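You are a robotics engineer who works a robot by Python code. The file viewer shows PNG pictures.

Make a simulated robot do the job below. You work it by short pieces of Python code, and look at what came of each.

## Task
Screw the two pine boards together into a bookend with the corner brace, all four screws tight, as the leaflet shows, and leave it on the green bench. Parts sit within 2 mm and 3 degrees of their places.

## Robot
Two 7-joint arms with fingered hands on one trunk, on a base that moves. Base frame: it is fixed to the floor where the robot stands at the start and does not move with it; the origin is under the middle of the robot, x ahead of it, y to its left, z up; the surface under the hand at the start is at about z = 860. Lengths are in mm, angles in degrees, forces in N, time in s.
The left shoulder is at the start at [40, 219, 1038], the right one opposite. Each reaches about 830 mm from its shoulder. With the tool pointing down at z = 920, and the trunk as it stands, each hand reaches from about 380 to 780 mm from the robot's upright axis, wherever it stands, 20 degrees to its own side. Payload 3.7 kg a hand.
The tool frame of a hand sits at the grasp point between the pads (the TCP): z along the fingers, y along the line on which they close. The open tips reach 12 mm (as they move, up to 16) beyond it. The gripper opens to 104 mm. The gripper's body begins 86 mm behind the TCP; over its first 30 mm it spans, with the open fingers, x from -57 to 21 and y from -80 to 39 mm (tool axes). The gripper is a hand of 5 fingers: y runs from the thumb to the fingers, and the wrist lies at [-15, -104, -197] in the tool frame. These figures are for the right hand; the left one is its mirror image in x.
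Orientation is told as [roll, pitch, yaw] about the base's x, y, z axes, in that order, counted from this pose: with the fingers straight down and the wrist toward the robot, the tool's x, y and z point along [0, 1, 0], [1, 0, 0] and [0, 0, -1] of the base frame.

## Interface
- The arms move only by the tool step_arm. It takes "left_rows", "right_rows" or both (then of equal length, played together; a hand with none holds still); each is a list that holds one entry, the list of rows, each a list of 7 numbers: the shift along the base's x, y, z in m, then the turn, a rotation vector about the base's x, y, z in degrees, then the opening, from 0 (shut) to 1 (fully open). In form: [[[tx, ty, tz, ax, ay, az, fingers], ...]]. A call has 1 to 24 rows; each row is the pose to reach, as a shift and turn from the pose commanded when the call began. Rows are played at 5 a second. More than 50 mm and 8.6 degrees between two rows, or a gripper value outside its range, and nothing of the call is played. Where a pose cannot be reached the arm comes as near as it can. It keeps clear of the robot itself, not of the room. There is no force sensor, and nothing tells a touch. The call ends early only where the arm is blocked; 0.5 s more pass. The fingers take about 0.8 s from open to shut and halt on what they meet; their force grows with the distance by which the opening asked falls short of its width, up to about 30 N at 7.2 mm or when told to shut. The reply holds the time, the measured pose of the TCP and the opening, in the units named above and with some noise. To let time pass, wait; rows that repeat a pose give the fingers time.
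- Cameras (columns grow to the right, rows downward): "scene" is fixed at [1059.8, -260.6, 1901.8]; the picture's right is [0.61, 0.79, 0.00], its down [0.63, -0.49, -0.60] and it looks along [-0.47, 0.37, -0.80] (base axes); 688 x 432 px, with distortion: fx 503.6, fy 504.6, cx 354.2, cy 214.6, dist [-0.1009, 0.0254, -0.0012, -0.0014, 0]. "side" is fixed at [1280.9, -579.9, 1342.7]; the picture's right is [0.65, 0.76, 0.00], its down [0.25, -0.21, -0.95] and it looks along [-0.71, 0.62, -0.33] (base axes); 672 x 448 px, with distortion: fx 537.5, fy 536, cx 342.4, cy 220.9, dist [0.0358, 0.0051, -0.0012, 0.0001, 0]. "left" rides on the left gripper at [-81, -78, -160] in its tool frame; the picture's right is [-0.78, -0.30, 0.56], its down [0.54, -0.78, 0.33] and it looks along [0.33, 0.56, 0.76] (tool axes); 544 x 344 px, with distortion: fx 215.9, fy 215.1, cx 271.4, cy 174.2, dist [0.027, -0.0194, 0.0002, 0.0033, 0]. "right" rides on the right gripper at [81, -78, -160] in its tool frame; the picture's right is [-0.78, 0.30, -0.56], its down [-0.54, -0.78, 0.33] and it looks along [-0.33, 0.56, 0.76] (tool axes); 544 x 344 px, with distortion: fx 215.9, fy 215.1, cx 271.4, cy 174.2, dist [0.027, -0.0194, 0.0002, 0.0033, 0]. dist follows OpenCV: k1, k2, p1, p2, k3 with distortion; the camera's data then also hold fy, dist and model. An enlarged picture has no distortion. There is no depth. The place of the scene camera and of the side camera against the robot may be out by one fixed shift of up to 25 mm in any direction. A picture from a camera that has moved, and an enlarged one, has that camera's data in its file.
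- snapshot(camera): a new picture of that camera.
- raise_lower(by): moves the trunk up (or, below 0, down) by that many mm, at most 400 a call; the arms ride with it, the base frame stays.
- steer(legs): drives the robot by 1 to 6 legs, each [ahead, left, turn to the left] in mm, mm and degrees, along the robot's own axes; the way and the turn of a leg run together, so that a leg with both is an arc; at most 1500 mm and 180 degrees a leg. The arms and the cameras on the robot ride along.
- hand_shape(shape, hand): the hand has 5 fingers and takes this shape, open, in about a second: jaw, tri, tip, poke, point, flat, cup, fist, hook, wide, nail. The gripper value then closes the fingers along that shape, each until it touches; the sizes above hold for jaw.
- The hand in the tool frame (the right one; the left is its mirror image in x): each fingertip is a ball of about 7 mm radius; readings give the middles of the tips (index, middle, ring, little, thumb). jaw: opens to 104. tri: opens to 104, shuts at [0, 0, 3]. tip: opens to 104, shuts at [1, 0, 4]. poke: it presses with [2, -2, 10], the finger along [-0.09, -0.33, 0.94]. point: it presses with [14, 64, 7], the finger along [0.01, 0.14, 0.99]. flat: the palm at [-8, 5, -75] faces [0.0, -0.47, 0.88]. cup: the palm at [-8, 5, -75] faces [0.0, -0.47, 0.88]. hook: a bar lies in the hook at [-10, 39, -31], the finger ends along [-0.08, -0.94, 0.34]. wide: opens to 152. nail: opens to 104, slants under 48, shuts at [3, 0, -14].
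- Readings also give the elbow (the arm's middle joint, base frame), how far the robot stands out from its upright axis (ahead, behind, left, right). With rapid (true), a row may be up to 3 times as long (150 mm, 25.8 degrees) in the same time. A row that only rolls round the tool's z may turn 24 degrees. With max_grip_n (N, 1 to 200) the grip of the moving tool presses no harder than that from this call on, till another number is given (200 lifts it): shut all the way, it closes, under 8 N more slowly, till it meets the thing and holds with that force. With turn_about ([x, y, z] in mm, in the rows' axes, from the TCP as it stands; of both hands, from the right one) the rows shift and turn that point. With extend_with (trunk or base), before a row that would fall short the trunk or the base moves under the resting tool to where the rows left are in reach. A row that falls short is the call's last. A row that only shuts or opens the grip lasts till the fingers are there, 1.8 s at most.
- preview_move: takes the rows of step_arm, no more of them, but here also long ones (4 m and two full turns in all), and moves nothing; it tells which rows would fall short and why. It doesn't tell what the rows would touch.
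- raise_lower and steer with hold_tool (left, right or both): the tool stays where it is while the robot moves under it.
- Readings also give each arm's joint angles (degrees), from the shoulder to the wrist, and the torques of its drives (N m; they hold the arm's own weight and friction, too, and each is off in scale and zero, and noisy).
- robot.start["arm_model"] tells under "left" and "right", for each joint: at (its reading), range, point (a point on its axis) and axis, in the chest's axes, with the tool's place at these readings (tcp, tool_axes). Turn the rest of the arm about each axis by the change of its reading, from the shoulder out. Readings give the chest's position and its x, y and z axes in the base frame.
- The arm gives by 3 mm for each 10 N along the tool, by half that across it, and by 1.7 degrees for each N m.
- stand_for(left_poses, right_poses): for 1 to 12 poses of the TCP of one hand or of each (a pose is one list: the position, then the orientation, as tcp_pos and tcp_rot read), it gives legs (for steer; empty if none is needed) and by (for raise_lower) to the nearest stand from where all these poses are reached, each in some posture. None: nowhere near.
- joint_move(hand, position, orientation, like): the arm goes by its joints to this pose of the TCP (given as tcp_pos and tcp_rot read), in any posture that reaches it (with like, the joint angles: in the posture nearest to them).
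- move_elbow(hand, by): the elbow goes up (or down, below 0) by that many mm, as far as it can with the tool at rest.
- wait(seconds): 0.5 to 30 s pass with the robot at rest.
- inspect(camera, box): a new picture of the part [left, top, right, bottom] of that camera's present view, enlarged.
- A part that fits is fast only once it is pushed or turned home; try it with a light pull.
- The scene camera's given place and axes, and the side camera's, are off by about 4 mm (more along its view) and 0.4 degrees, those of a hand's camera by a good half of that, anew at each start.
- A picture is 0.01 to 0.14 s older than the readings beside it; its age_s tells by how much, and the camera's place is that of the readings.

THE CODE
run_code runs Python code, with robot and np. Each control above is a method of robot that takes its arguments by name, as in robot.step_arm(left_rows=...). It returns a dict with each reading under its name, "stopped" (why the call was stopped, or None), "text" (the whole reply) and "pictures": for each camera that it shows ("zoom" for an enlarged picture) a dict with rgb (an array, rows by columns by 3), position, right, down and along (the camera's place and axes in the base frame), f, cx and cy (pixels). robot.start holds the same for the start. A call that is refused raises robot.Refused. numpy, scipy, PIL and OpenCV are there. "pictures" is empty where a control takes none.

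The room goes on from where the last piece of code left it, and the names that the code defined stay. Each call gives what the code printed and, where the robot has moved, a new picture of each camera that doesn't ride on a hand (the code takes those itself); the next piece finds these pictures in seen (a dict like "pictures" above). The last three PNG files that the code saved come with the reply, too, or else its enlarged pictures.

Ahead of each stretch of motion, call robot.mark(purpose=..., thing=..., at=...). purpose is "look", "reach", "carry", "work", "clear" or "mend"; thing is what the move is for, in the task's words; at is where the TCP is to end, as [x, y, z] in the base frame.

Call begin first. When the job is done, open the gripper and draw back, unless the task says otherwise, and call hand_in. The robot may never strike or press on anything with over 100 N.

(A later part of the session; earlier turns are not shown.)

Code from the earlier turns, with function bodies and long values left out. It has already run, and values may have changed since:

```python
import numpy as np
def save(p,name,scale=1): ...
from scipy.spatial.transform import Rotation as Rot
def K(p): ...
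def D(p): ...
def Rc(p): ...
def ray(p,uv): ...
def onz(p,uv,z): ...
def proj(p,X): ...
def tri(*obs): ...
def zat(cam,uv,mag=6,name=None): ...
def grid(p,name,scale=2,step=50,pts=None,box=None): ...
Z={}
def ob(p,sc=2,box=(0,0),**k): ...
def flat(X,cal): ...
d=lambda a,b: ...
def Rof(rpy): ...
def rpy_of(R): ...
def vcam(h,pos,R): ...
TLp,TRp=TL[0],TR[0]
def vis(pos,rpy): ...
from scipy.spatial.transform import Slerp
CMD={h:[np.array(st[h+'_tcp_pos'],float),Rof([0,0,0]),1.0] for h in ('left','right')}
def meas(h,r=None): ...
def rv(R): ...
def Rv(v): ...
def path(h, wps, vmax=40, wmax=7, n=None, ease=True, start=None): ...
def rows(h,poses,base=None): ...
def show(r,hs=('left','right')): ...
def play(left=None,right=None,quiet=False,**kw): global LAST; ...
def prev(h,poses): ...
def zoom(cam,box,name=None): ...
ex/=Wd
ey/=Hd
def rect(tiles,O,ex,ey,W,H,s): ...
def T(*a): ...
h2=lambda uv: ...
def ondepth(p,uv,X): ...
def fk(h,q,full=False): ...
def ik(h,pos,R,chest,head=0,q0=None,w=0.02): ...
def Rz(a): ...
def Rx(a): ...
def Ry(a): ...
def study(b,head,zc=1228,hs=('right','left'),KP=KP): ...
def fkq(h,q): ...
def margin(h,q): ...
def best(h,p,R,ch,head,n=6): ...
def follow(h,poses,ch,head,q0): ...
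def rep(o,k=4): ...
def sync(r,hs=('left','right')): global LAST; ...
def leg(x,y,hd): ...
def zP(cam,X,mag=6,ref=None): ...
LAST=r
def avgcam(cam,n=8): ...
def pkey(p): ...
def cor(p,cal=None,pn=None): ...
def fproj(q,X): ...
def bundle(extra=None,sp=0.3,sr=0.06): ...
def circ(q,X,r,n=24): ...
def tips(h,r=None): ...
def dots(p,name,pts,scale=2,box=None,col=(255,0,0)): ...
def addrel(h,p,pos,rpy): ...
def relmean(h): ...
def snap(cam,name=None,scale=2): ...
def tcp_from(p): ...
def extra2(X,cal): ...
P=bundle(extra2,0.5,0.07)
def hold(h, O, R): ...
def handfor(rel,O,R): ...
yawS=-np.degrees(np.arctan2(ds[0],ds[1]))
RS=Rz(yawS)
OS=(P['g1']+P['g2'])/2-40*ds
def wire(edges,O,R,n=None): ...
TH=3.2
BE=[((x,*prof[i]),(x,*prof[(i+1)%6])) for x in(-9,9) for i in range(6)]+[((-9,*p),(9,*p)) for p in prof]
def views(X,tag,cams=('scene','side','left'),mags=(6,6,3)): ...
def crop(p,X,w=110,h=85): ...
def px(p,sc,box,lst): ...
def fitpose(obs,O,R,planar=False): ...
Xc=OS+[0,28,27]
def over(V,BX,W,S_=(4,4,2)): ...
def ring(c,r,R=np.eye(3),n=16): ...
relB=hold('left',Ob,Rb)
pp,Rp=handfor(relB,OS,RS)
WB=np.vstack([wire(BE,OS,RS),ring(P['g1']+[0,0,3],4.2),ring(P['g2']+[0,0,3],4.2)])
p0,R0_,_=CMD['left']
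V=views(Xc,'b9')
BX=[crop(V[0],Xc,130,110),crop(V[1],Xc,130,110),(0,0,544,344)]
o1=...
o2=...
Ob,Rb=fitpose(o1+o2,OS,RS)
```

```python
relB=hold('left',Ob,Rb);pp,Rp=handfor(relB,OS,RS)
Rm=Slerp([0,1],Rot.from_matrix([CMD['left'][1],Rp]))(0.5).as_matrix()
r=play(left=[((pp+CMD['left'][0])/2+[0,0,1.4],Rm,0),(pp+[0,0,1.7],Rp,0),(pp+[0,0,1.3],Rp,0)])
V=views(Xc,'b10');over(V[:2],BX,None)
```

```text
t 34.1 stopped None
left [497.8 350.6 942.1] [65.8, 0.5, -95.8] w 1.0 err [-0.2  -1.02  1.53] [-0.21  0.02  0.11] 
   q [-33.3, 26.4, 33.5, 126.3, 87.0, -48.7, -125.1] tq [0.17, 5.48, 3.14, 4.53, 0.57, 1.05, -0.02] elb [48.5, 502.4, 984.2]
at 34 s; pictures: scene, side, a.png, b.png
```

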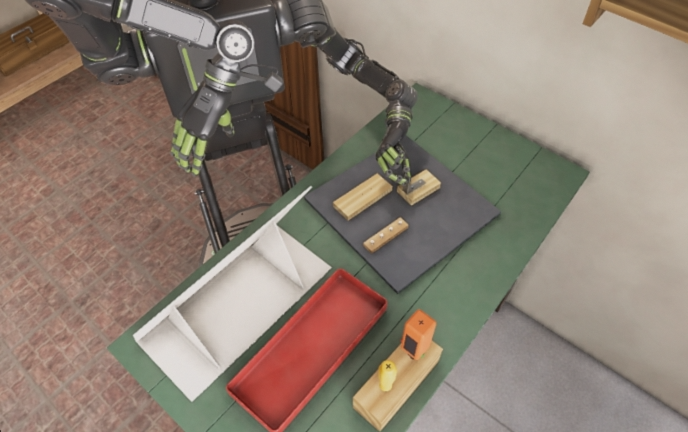

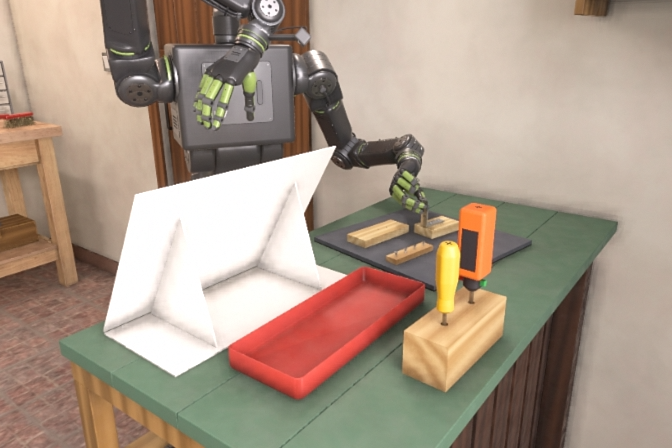

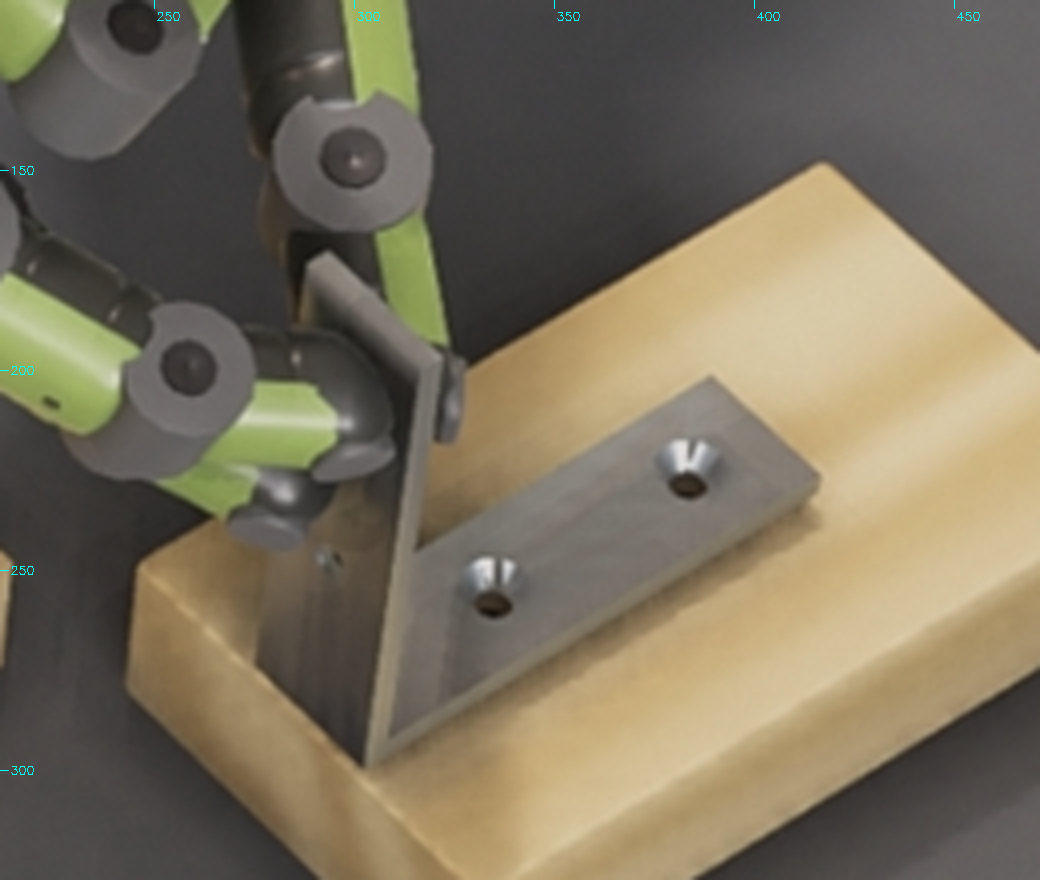

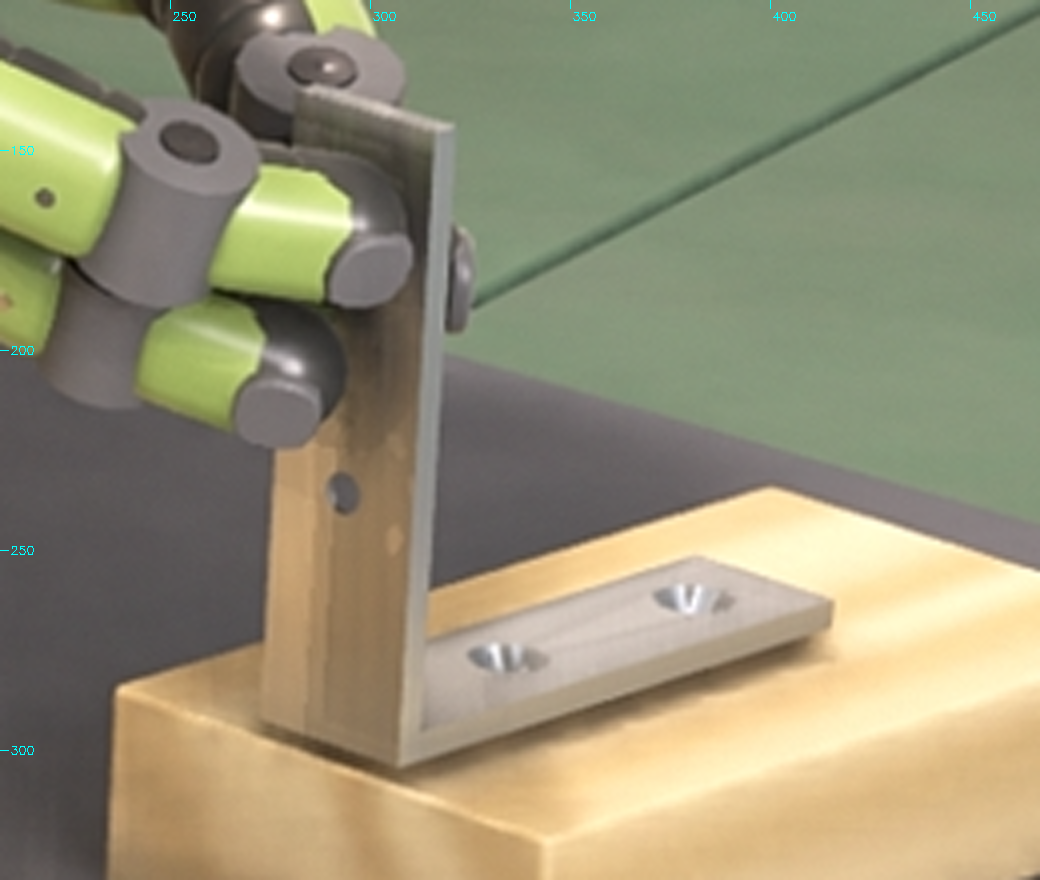

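```python
o1=px(V[0],4,BX[0],[((-9,0,0),(256,665)),((9,0,0),(366,768)),((9,65,TH),(822,477)),((-9,65,TH),(711,375)),((9,TH,65),(442,355)),((-9,TH,65),(329,250))])
o2=px(V[1],4,BX[1],[((-9,0,0),(261,719)),((9,0,0),(399,767)),((9,65,0),(832,627)),((9,65,TH),(833,601)),((9,TH,65),(455,125)),((-9,65,TH),(698,555)),((0,0,26),(343,493))])
Ob,Rb=fitpose(o1+o2,OS,RS);print(Ob-OS,rv(Rb@RS.T))
for a in (26,54): print(Ob+Rb@[0,a,0]-OS-RS@[0,a,0])
```

```text
res [-0.3  0.5 -0.5  0.7  0.  -0.5  0.2 -0.   0.4 -0.3  0.1 -0.4 -0.   0.2 -0.3  0.1  0.2  0.4  0.4 -0.6  0.1  0.1 -0.2 -0.2 -0.1  0. ]
[0.46 0.07 2.26] [-0.16  0.05  0.35]
[0.3  0.08 2.19]
[0.13 0.08 2.11]
at 34 s; pictures: none, as the robot has not moved
```

```python
p0,R0_,_=CMD['left']
r=play(left=[(p0+[-0.15,-0.05,-1.2],R0_,0),(p0+[-0.25,-0.1,-2.0],R0_,0)])
V=views(Xc,'b11');over(V[:2],BX,WB)
```

```text
t 34.6 stopped None
left [498.2 351.9 940.9] [65.9, 0.6, -95.8] w 1.0 err [0.45 0.38 2.33] [-0.12 -0.09  0.11] 
   q [-33.3, 26.3, 33.4, 126.1, 87.1, -48.7, -125.4] tq [0.35, 5.52, 3.06, 4.5, 0.53, 0.98, -0.09] elb [49.6, 503.8, 981.9]
at 35 s; pictures: scene, side, a.png, b.png
```

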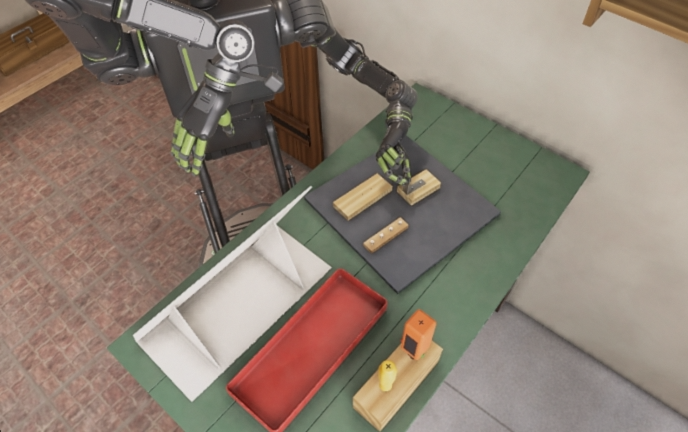

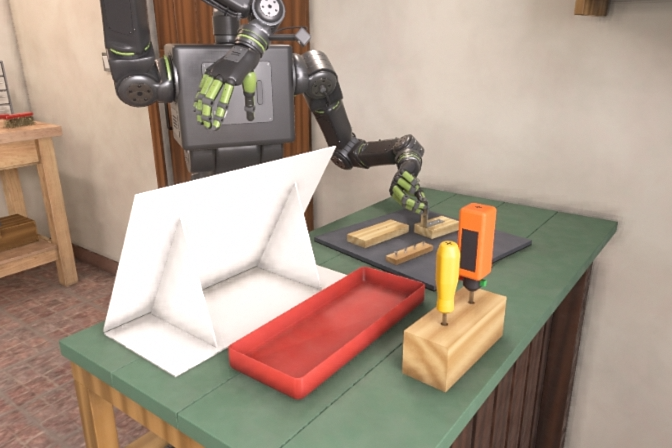

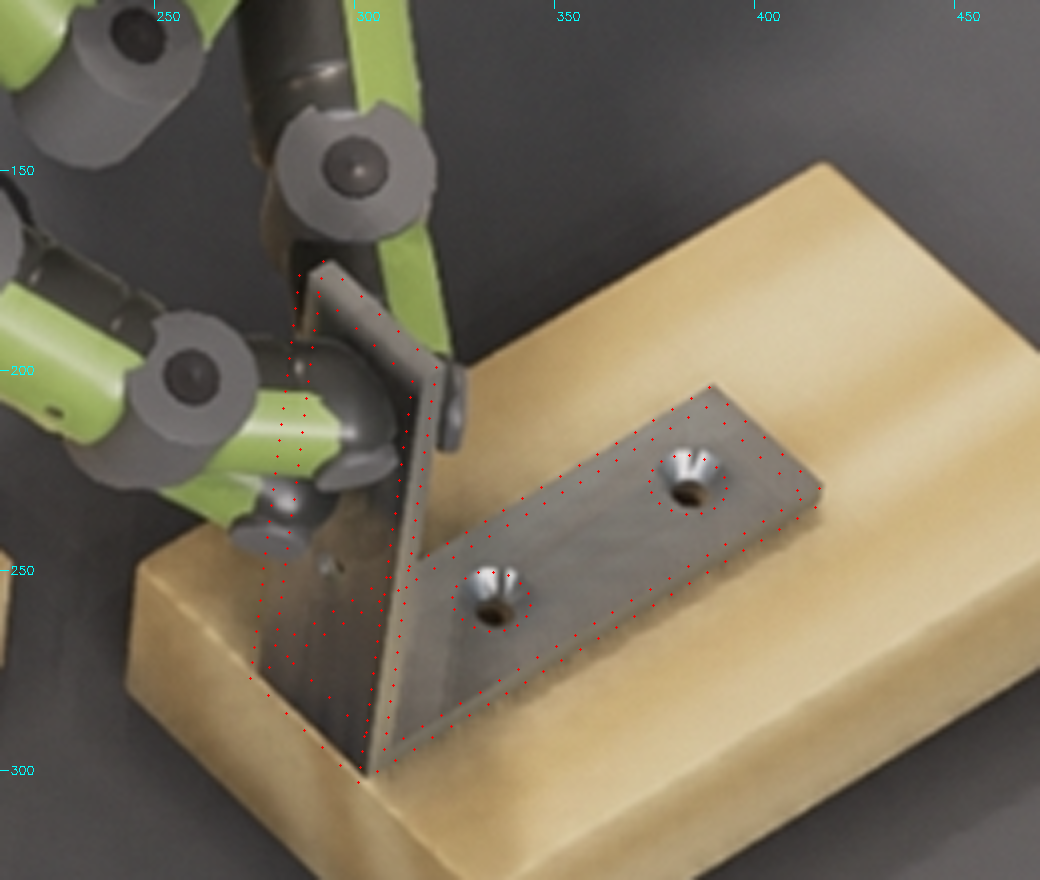

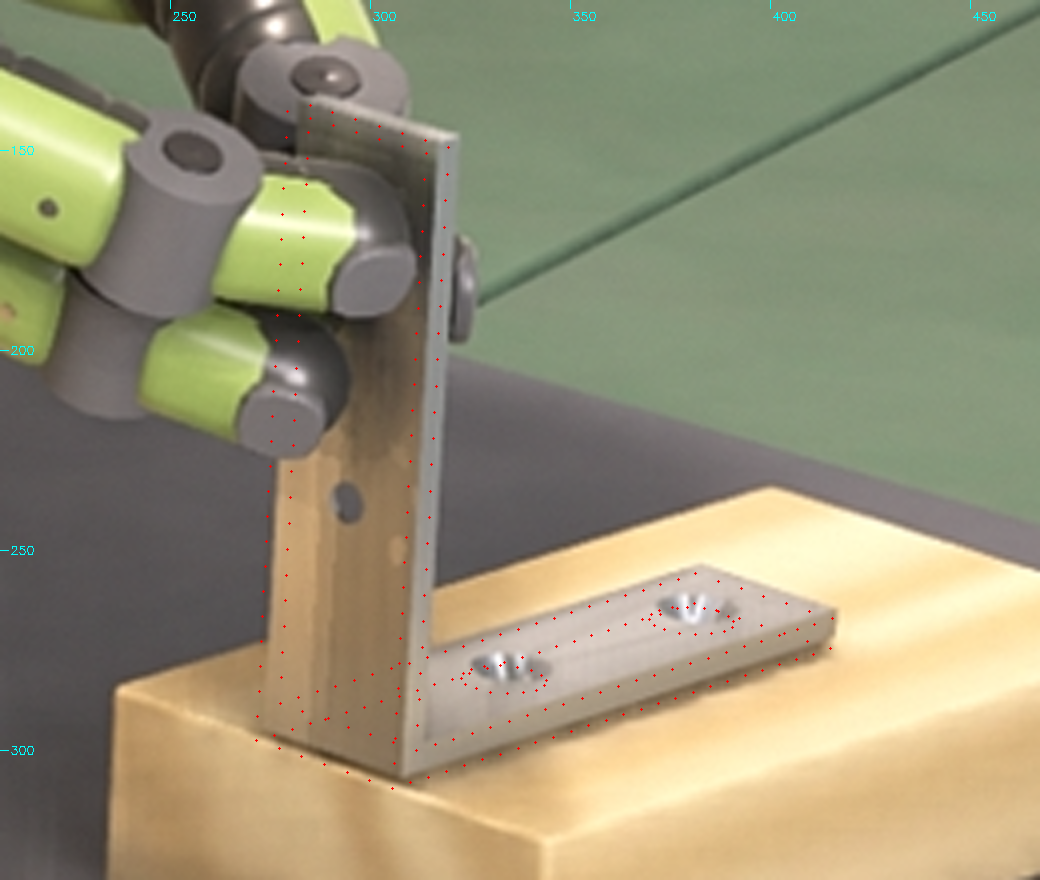

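```python
p0,R0_,_=CMD['left'];p1=p0+[-0.55,-0.1,-0.9]
play(left=[(p0+[-0.5,-0.1,-0.4],R0_,0),(p1,R0_,0),(p1,R0_,0)],quiet=True)
robot.mark(purpose='clear',thing='corner brace',at=(p1+[-60,10,30]).tolist())
r=play(left=[(p1,R0_,0.04),(p1,R0_,0.09),(p1,R0_,0.16),(p1,R0_,0.24)])
print(r['left_fingertips'])
V=views(Xc,'b12');over(V[:2],BX,WB)
```

```text
t 37.5 stopped None
left [497.2 352.1 939.7] [65.9, 0.6, -95.8] w 23.2 err [0.   0.68 2.03] [-0.12 -0.09  0.11] 
   q [-33.4, 26.2, 33.4, 126.0, 87.2, -48.6, -125.7] tq [-0.3, 5.77, 3.47, 4.27, 0.48, 0.89, 0.01] elb [50.0, 504.2, 980.7]
[[-8.1, 20.0, 3.9], [8.5, 18.5, 4.0], [24.7, -7.6, -55.1], [36.4, -7.8, -62.8], [0.1, -20.9, 2.6]]
at 38 s; pictures: scene, side, a.png, b.png
```

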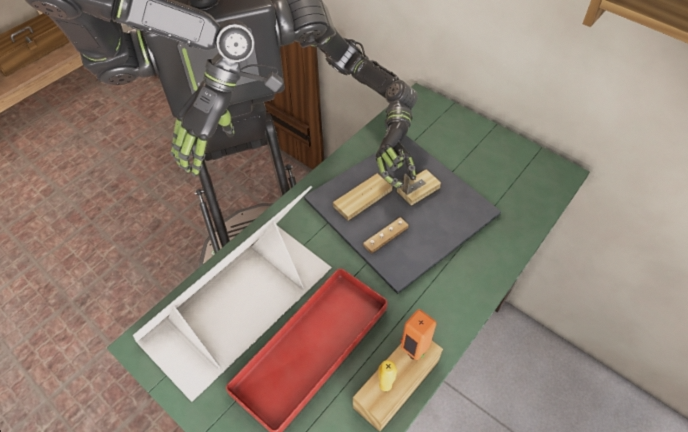

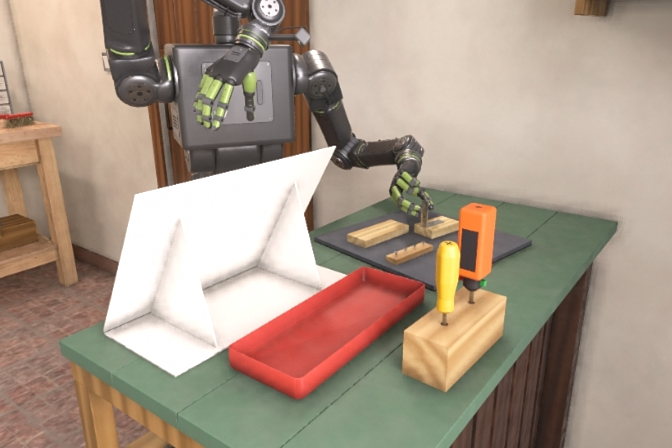

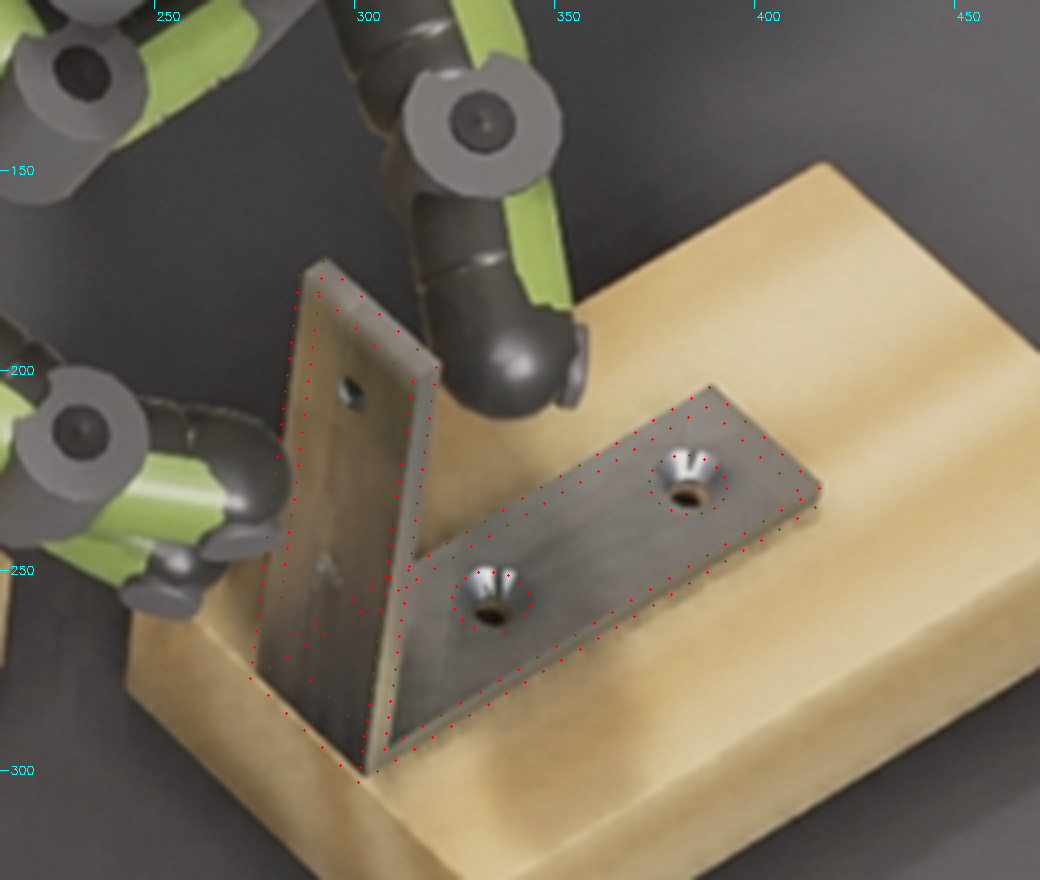

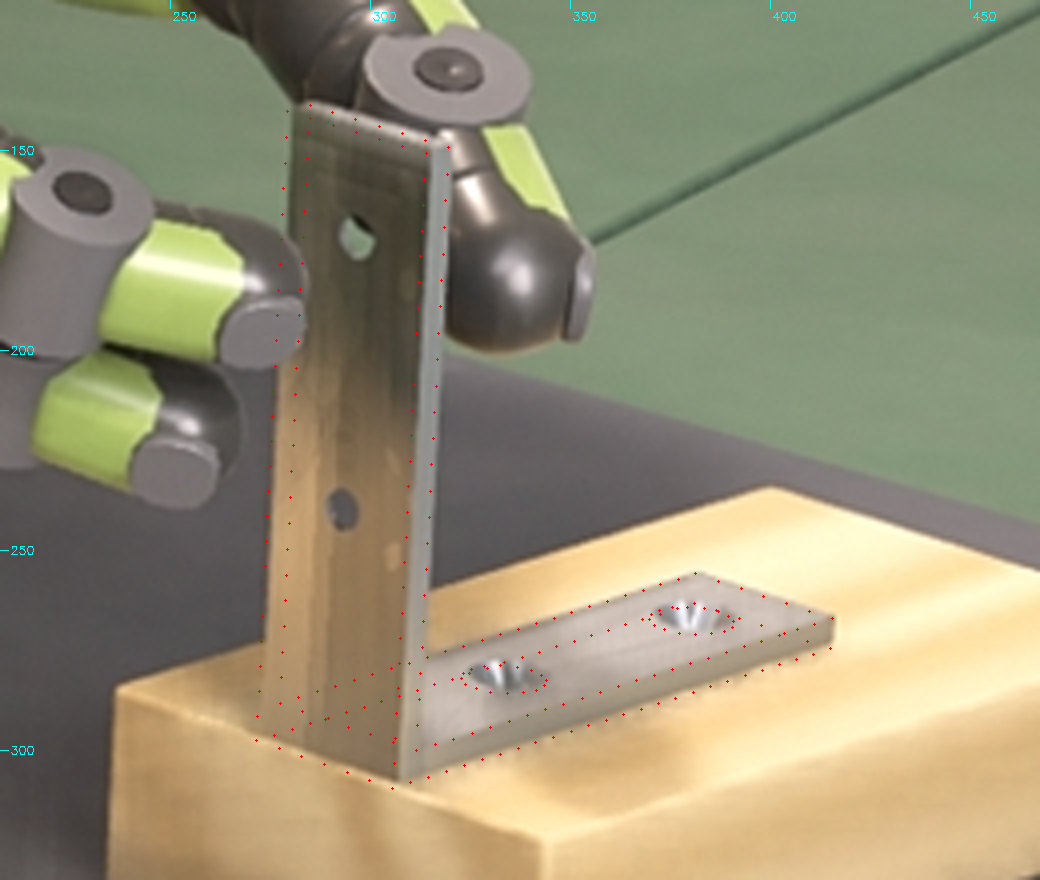

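```python
KP={'right':{
 'drv':([846,63,1049],Rof([0,0,10])),'drvUp':([846,63,1135],Rof([0,0,10])),
 'g2':([504,402,1055],Rof([0,0,0])),'h2up':([437,264,1100],Rof([0,0,2])),'s4':([566,190,1050],Rof([0,0,0]))},
 'left':{'hold':([504,433,890],Rof([-37,0,-1.3])),'tip':([435,324,976],Rof([53,0,2.6])),'tipup':([435,324,1000],Rof([53,0,2.6])),'hold2':([437,327,975],Rof([-60,0,0]))}}
for b,hd in (((30,95),29),((30,105),15)):
    print(b,hd)
    ch=np.array([*b,1226])
    for h in KP:
        for n,(p,R) in KP[h].items():
            o=best(h,p,R,ch,hd,0)
            print(h,n,[(round(x[0]),np.round(x[1]).astype(int).tolist(),np.round(x[3]).astype(int).tolist()) for x in o[:1]])
```

```text
(30, 95) 29
right drv [(18, [91, 38, -86, 41, -108, 59, -154], [488, -109, 1230])]
right drvUp [(13, [103, 34, -96, 35, -98, 64, -159], [484, -93, 1283])]
right g2 [(21, [97, -1, -96, 71, -117, 94, -80], [434, 96, 1265])]
right h2up [(15, [111, 19, -98, 113, -105, 100, -62], [464, -15, 1331])]
right s4 [(21, [96, 39, -94, 109, -122, 94, -82], [486, -117, 1252])]
left hold [(44, [48, 21, -40, 60, 83, -62, -7], [115, 507, 1039])]
left tip [(13, [28, -10, -55, 101, -43, -102, -8], [130, 316, 959])]
left tipup [(11, [29, -12, -53, 103, -44, -104, -12], [138, 309, 965])]
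left hold2 [(53, [48, 39, -60, 91, 110, -42, 13], [45, 562, 1063])]
(30, 105) 15
right drv []
right drvUp []
right g2 [(4, [94, -19, -90, 56, -124, 91, -91], [377, 94, 1245])]
right h2up [(15, [104, 6, -91, 104, -111, 100, -72], [426, -33, 1305])]
right s4 [(25, [94, 22, -92, 97, -123, 90, -90], [442, -118, 1248])]
left hold [(60, [35, 41, -34, 79, 86, -55, 3], [109, 559, 1036])]
left tip [(14, [17, -9, -41, 111, -55, -101, -15], [132, 291, 935])]
left tipup [(12, [20, -11, -41, 112, -56, -103, -19], [144, 285, 941])]
left hold2 [(39, [47, 61, -67, 105, 121, -25, 10], [67, 618, 1117])]
at 38 s; pictures: none, as the robot has not moved
```

```python
def handsph(h,g,shape='tri'):
    w=104*g/2+7;s=1 if h=='right' else -1
    o=[(0,-w-1,2,8.5),(0,-w-10,-22,11),(0,-max(w,30)-8,-50,13),(0,-55,-85,24),(-15,0,-105,40),(-15,-55,-140,45),(-15,-104,-197,50),(81,-78,-160,26),(40,-80,-165,12)]
    fx=[8,-9] if shape=='tri' else [6,-11,-28,-43]
    for x in fx:
        dz=-15 if x<-40 else 0
        o+=[(x,w,4+dz,7.5),(x,w+9,-14+dz,10),(x,max(w+10,32),-40+dz,11),(x,30,-75+dz/2,13)]
    if shape=='tri': o+=[(-25,-7,-52,8),(-37,-7,-58,8),(-27,22,-42,11),(-42,16,-52,11),(-35,20,-80,18)]
    o=np.array(o,float);o[:,0]*=s;return o
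def boxd(c,O,R,lo,hi):
    l=(c[:,:3]-O)@R;dd=np.maximum(np.maximum(lo-l,l-hi),0);return np.linalg.norm(dd,axis=1)-c[:,3]
dl=(P['Lpp']-P['Lpm'])+(P['Lmp']-P['Lmm']);yawL=-np.degrees(np.arctan2(dl[0],dl[1]));RL=Rz(yawL);print(yawL)
OL=(P['h1']+P['h2'])/2+RL@[0,40,0]   # where the brace's corner goes on the long board
print(OL,RL.T@((P['Lpp']+P['Lmp'])/2-OL))
A=np.array
nL=np.cross(ex,ey)
OBST={'mat':(A([0,0,873.8]),np.eye(3),A([330,148,-100]),A([697,513,0])),'table':(A([317,0,866]),Rz(12.4),A([0,-420,-100]),A([600,720,0])),
'short':(OS,RS,A([-28.6,0,-21.6]),A([28.6,99,0])),'long':(OL,RL,A([-29,-128,-18]),A([29,22,0])),
'brace':(OS,RS,A([-9,0,0]),A([9,3.2,65])),'strip':(A([564.7,235,894.5]),Rz(1.5),A([-15,-60,-21]),A([15,60,0])),
'leaf':(TLp,np.array([ex,ey,nL]).T,A([0,0,-4]),A([420,297,4])),'block':(A([848,63,932]),Rz(10.2),A([-35,-135,-66]),A([35,53,0])),
'yellow':(A([863.5,-23,1058]),np.eye(3),A([-16,-16,-126]),A([16,16,0])),'driver':(A([846.5,63,1088]),Rz(10.2),A([-21,-21,-140]),A([21,21,0]))}
SHAPE={'left':'tri','right':'jaw'}
def clear(h,poses,skip=(),extra=None,lim=25):
    out={}
    for i,(p,R,g) in enumerate(poses):
        s=handsph(h,g,SHAPE[h])
        if extra is not None: s=np.vstack([s,extra])
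        c=np.c_[p+s[:,:3]@R.T,s[:,3]]
        for n,b in OBST.items():
            if n in skip: continue
            dd=boxd(c,*b);k=dd.argmin()
            if dd[k]<out.get(n,(lim,))[0]: out[n]=(round(float(dd[k]),1),i,s[k,:3].tolist())
    print('clearance',h,out);return out
Rhold=Rof([-37,0,yawS]);Hold=OS+RS@[0,85,0];Hold[2]=873.8+16.3
preH=Hold-Rhold[:,2]*55+[0,0,10]
p0,R0_,_=CMD['left']
Rm=Slerp([0,1],Rot.from_matrix([R0_,Rhold]))(0.5).as_matrix()
pa=path('left',[(p0+[-22,1,30],R0_,0.26),([485,425,1005],Rm,0.5),(preH,Rhold,0.76)],vmax=30,wmax=7.5)
print(len(pa),preH);clear('left',pa);prev('left',pa)
```

```text
2.627707264625392
[434.84 317.87 891.59] [ 0.07 22.02 -0.  ]
21 [505.3  466.08 944.02]
clearance left {'brace': (9.7, 0, [9.0, 19.800260335244257, 4.0])}
every row is in reach
left fingertips at the last pose, as now bent (base frame): [[525.0, 456.0, 947.0], [525.0, 470.0, 937.0], [500.0, 519.0, 974.0], [499.0, 532.0, 973.0], [484.0, 464.0, 943.0]]
at 38 s; pictures: scene, side
```

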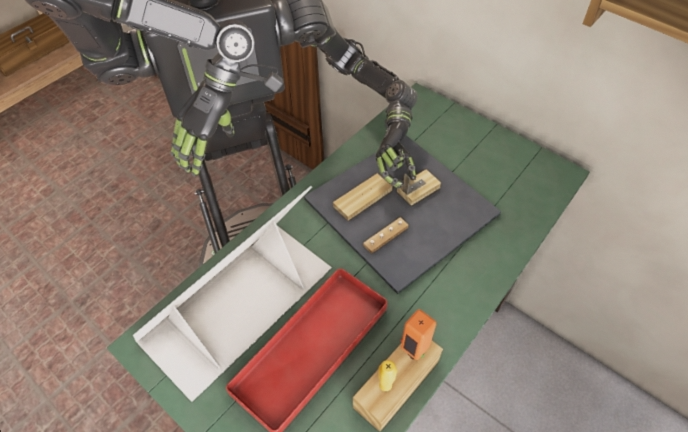

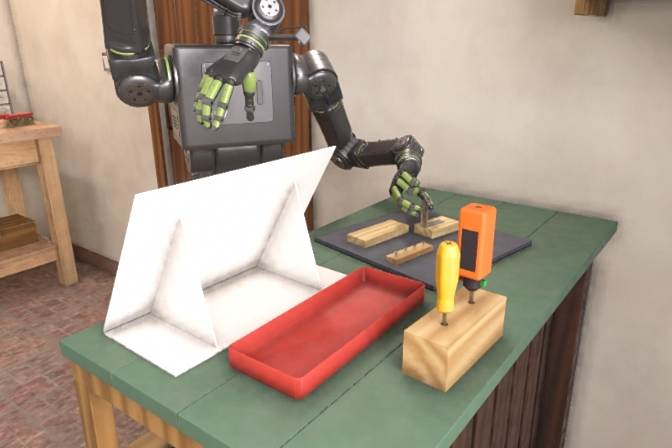

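```python
robot.mark(purpose='reach',thing='short pine board',at=Hold.tolist())
r=play(left=pa);print(r['left_fingertips'])
L5=snap('left');addrel('left',L5,r['left_tcp_pos'],r['left_tcp_rot'])
Z['L5_a']=zP('left',OS+[0,40,10],3,L5);Z['L5_b']=zP('left',OL+[0,-30,0],3,L5)
grid(Z['L5_a'],'a.png',pts=proj(cor(Z['L5_a']),[P[n] for n in P]));grid(Z['L5_b'],'b.png',pts=proj(cor(Z['L5_b']),[P[n] for n in P]))
robot.mark(purpose='reach',thing='power screwdriver',at=[846,63,1049])
keep=list(CMD['left'])
r=robot.steer(legs=[leg(30,95,29)],hold_tool='left');sync(r);print(CMD['left'][0]-keep[0])
```

```text
t 42.0 stopped None
left [504.1 465.  945.5] [-36.9, 0.0, -1.3] w 80.9 err [-1.2  -1.08  1.48] [ 0.1  -0.    0.04] 
   q [-30.0, 45.2, 46.2, 104.6, 88.0, -66.6, 6.7] tq [0.08, 9.74, 5.01, 3.74, 0.37, 0.94, -0.11] elb [113.7, 571.1, 1035.4]
[[-9.6, 46.3, 3.5], [9.1, 45.9, 4.2], [24.7, -7.6, -55.1], [36.4, -7.8, -62.8], [0.2, -48.3, 3.2]]
None [28.0, 95.2, 28.7] [31.1, 98.6, 1225.2] [-463.0, 8.0] [677.0, 295.0, 385.0, 305.0]
t 49.0 stopped None
left [507.9 460.5 944.6] [-37.1, 0.1, -1.4] w 80.9 err [0. 0. 0.] [0. 0. 0.] 
   q [50.5, 18.9, -28.1, 61.1, 75.3, -73.1, -5.2] tq [11.65, 1.35, 3.84, 4.64, 0.5, 0.67, -0.12] elb [129.0, 508.3, 1046.4]
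right [ 362.2  196.7 1164.3] [-10.2, 0.2, -21.4] w 103.5 err [0. 0. 0.] [0. 0. 0.] 
   q [148.4, 5.9, -117.5, 113.1, -58.7, 91.7, -50.8] tq [9.85, 3.31, 2.3, -3.71, -0.47, 0.69, -0.03] elb [330.2, -4.4, 1492.3]
[ 2.6  -5.58  0.58]
at 49 s; pictures: scene, side, a.png, b.png
```

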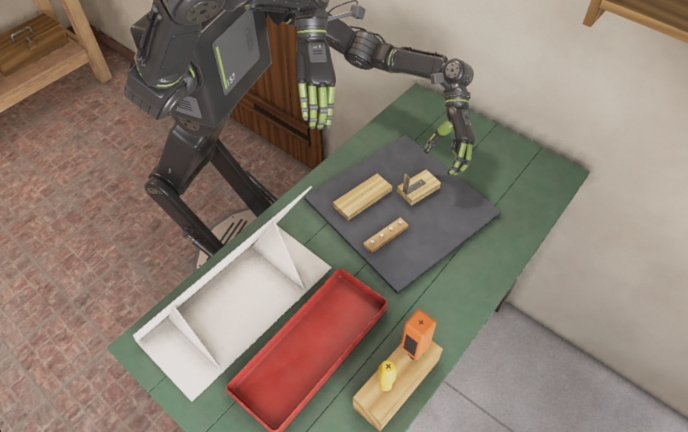

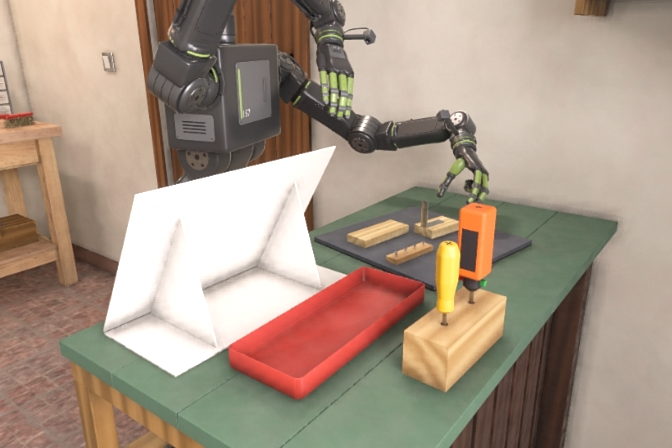

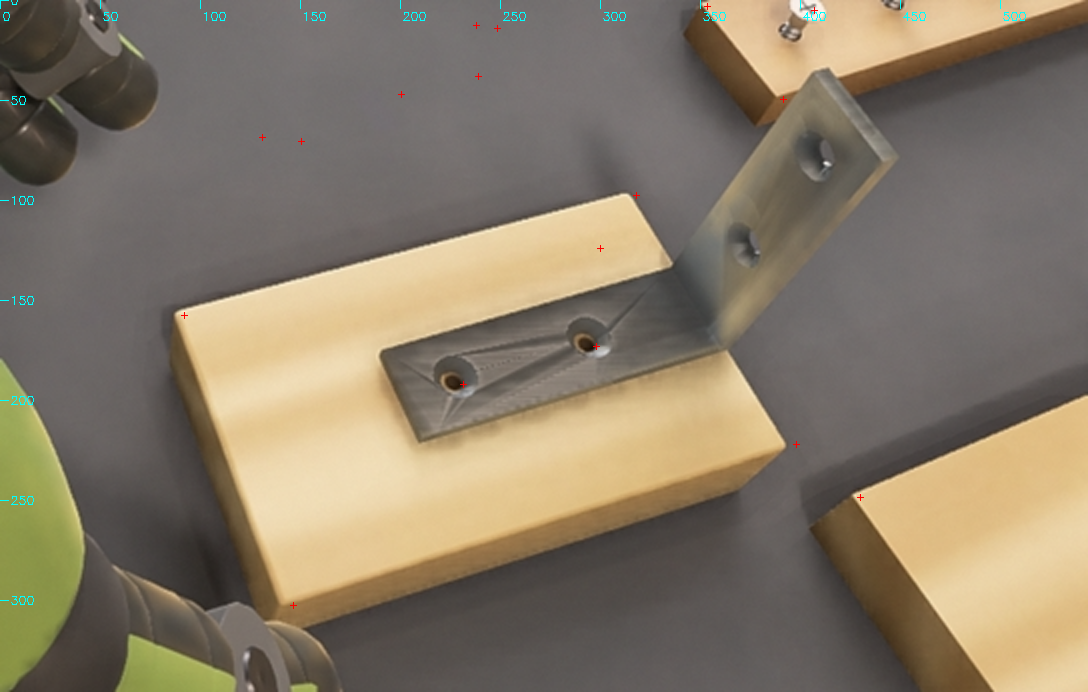

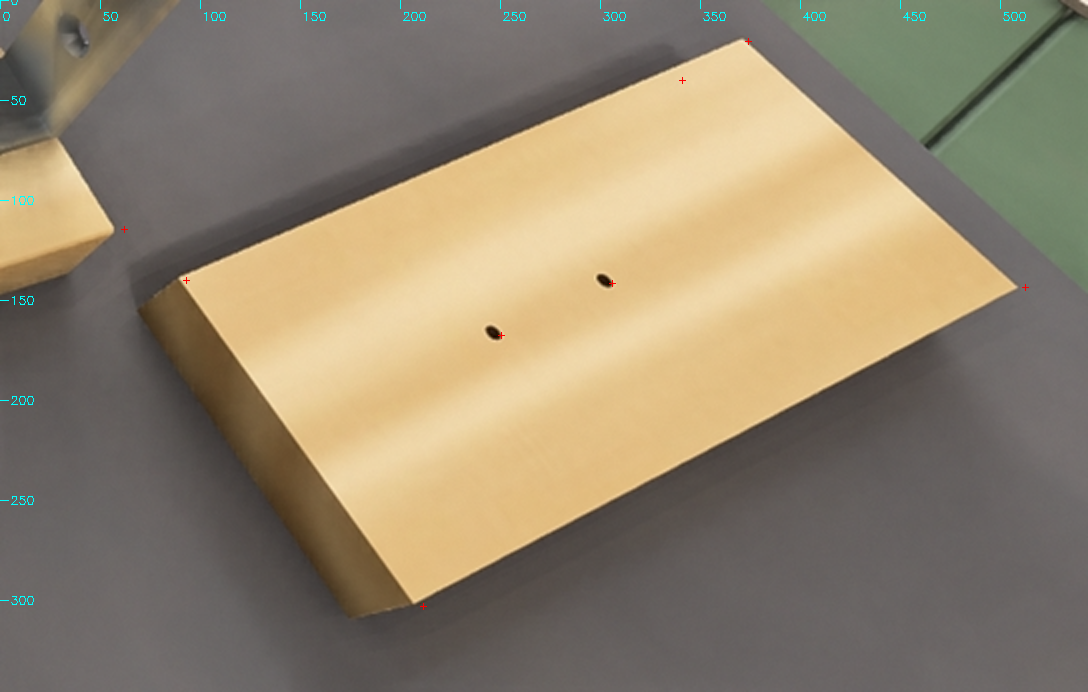

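```python
ob(Z['L5_a'],g1=(588,345),g2=(454,383),Lpp=(853,493))
ob(Z['L5_b'],h1=(493,332),h2=(604,280),Lpp=(179,277),Lmp=(414,604),Lmm=(1019,288),Lpm=(744,38))
R2=snap('right');addrel('right',R2,LAST['right_tcp_pos'],LAST['right_tcp_rot'])
Z['R2_a']=zP('right',[490,265,890],2.6,R2);Z['R2_t']=zP('right',[848,50,1010],3,R2)
grid(Z['R2_a'],'a.png',pts=proj(cor(Z['R2_a']),[P[n] for n in P]));grid(Z['R2_t'],'b.png',pts=proj(cor(Z['R2_t']),[P['ot'],P['yt']]));save(R2,'c.png',2)
```

```text
at 49 s; pictures: a.png, b.png, c.png
```

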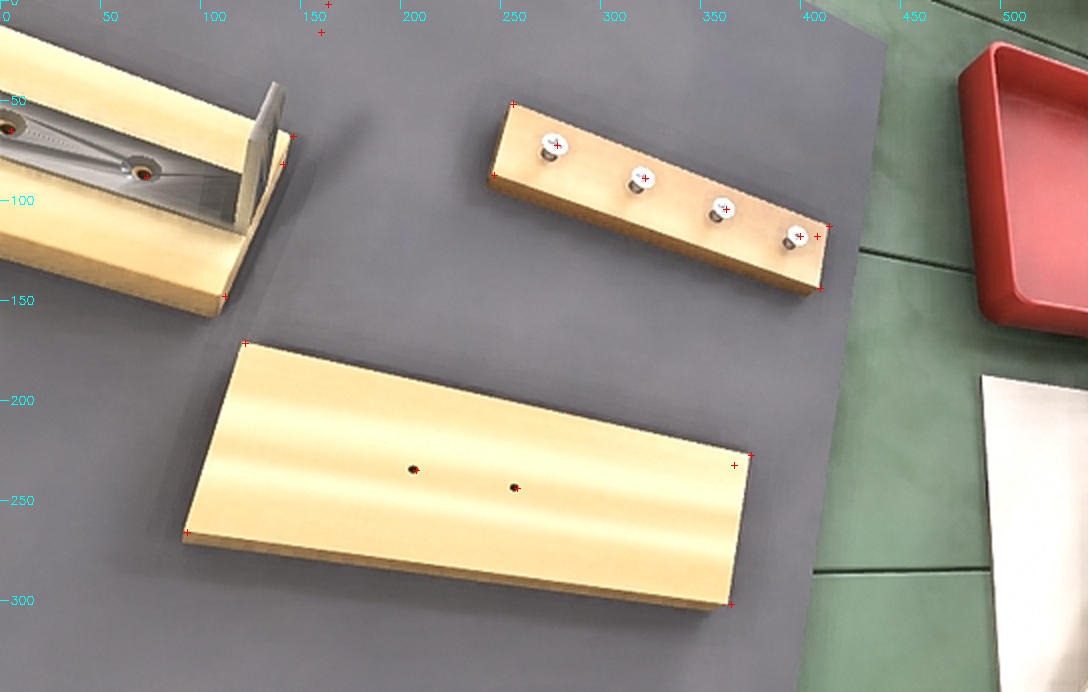

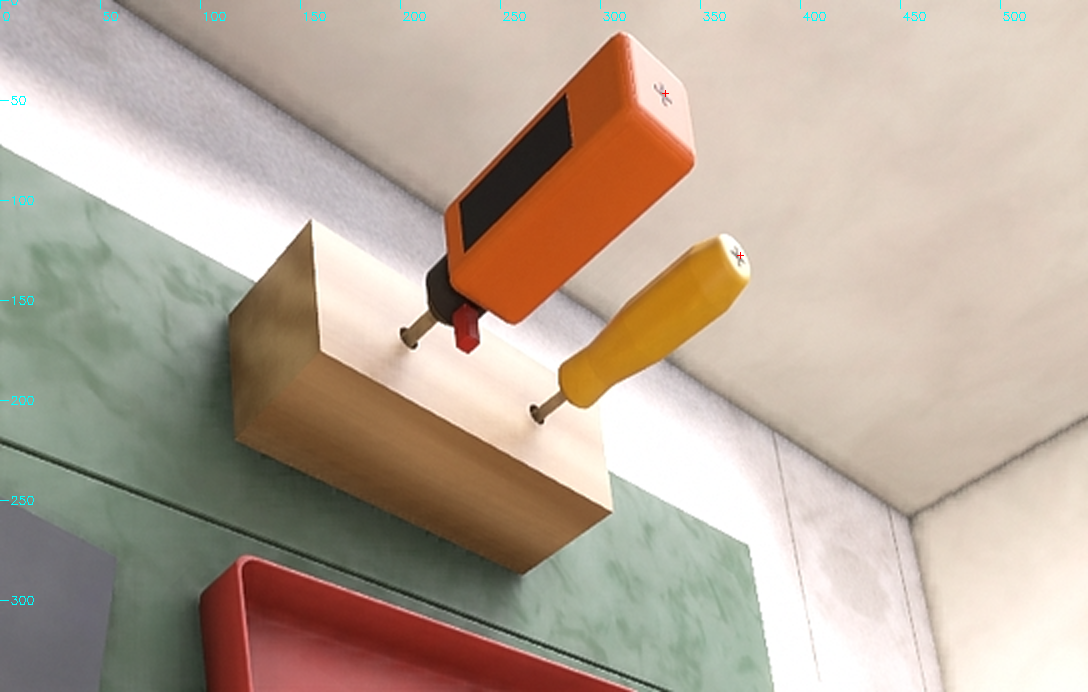

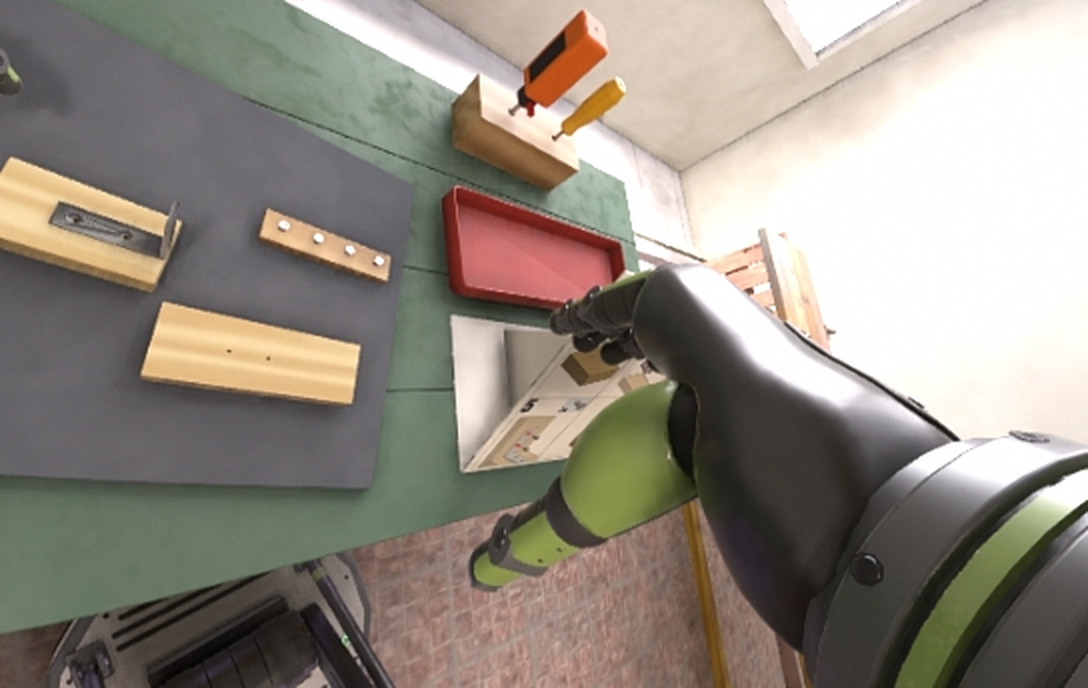

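```python
ob(Z['R2_a'],h1=(413,469),h2=(514,487),s1=(554,144),s2=(642,177),s3=(723,208),s4=(797,236),Lpp=(243,341),Lmp=(183,532),Lmm=(728,604),Lpm=(750,455),g1=(143,172))
ob(Z['R2_t'],ot=(663,94),yt=(738,256),dh=(408,338),kc=(311,219))
ob(Z['R_tools'],dh=(414,387),kc=(325,264));ob(Z['D_t1'],dh=(638,682),kc=(1062,613));ob(Z['S_t1'],kc=(1010,477));ob(Z['L2_t'],dh=(649,447),kc=(503,649))
p,R=meas('left');X=p+R@[25,0,-30]
V=views(X,'lh',cams=('scene','side'),mags=(6,6))
box=wire([((21,y,-40),(21,y,0)) for y in(-21,21)]+[((21,-21,z_),(21,21,z_)) for z_ in(-40,-20,0)],p,R)
for v,f in zip(V,('a.png','b.png')): dots(v,f,proj(cor(v),box),scale=2)
```

```text
at 49 s; pictures: a.png, b.png
```

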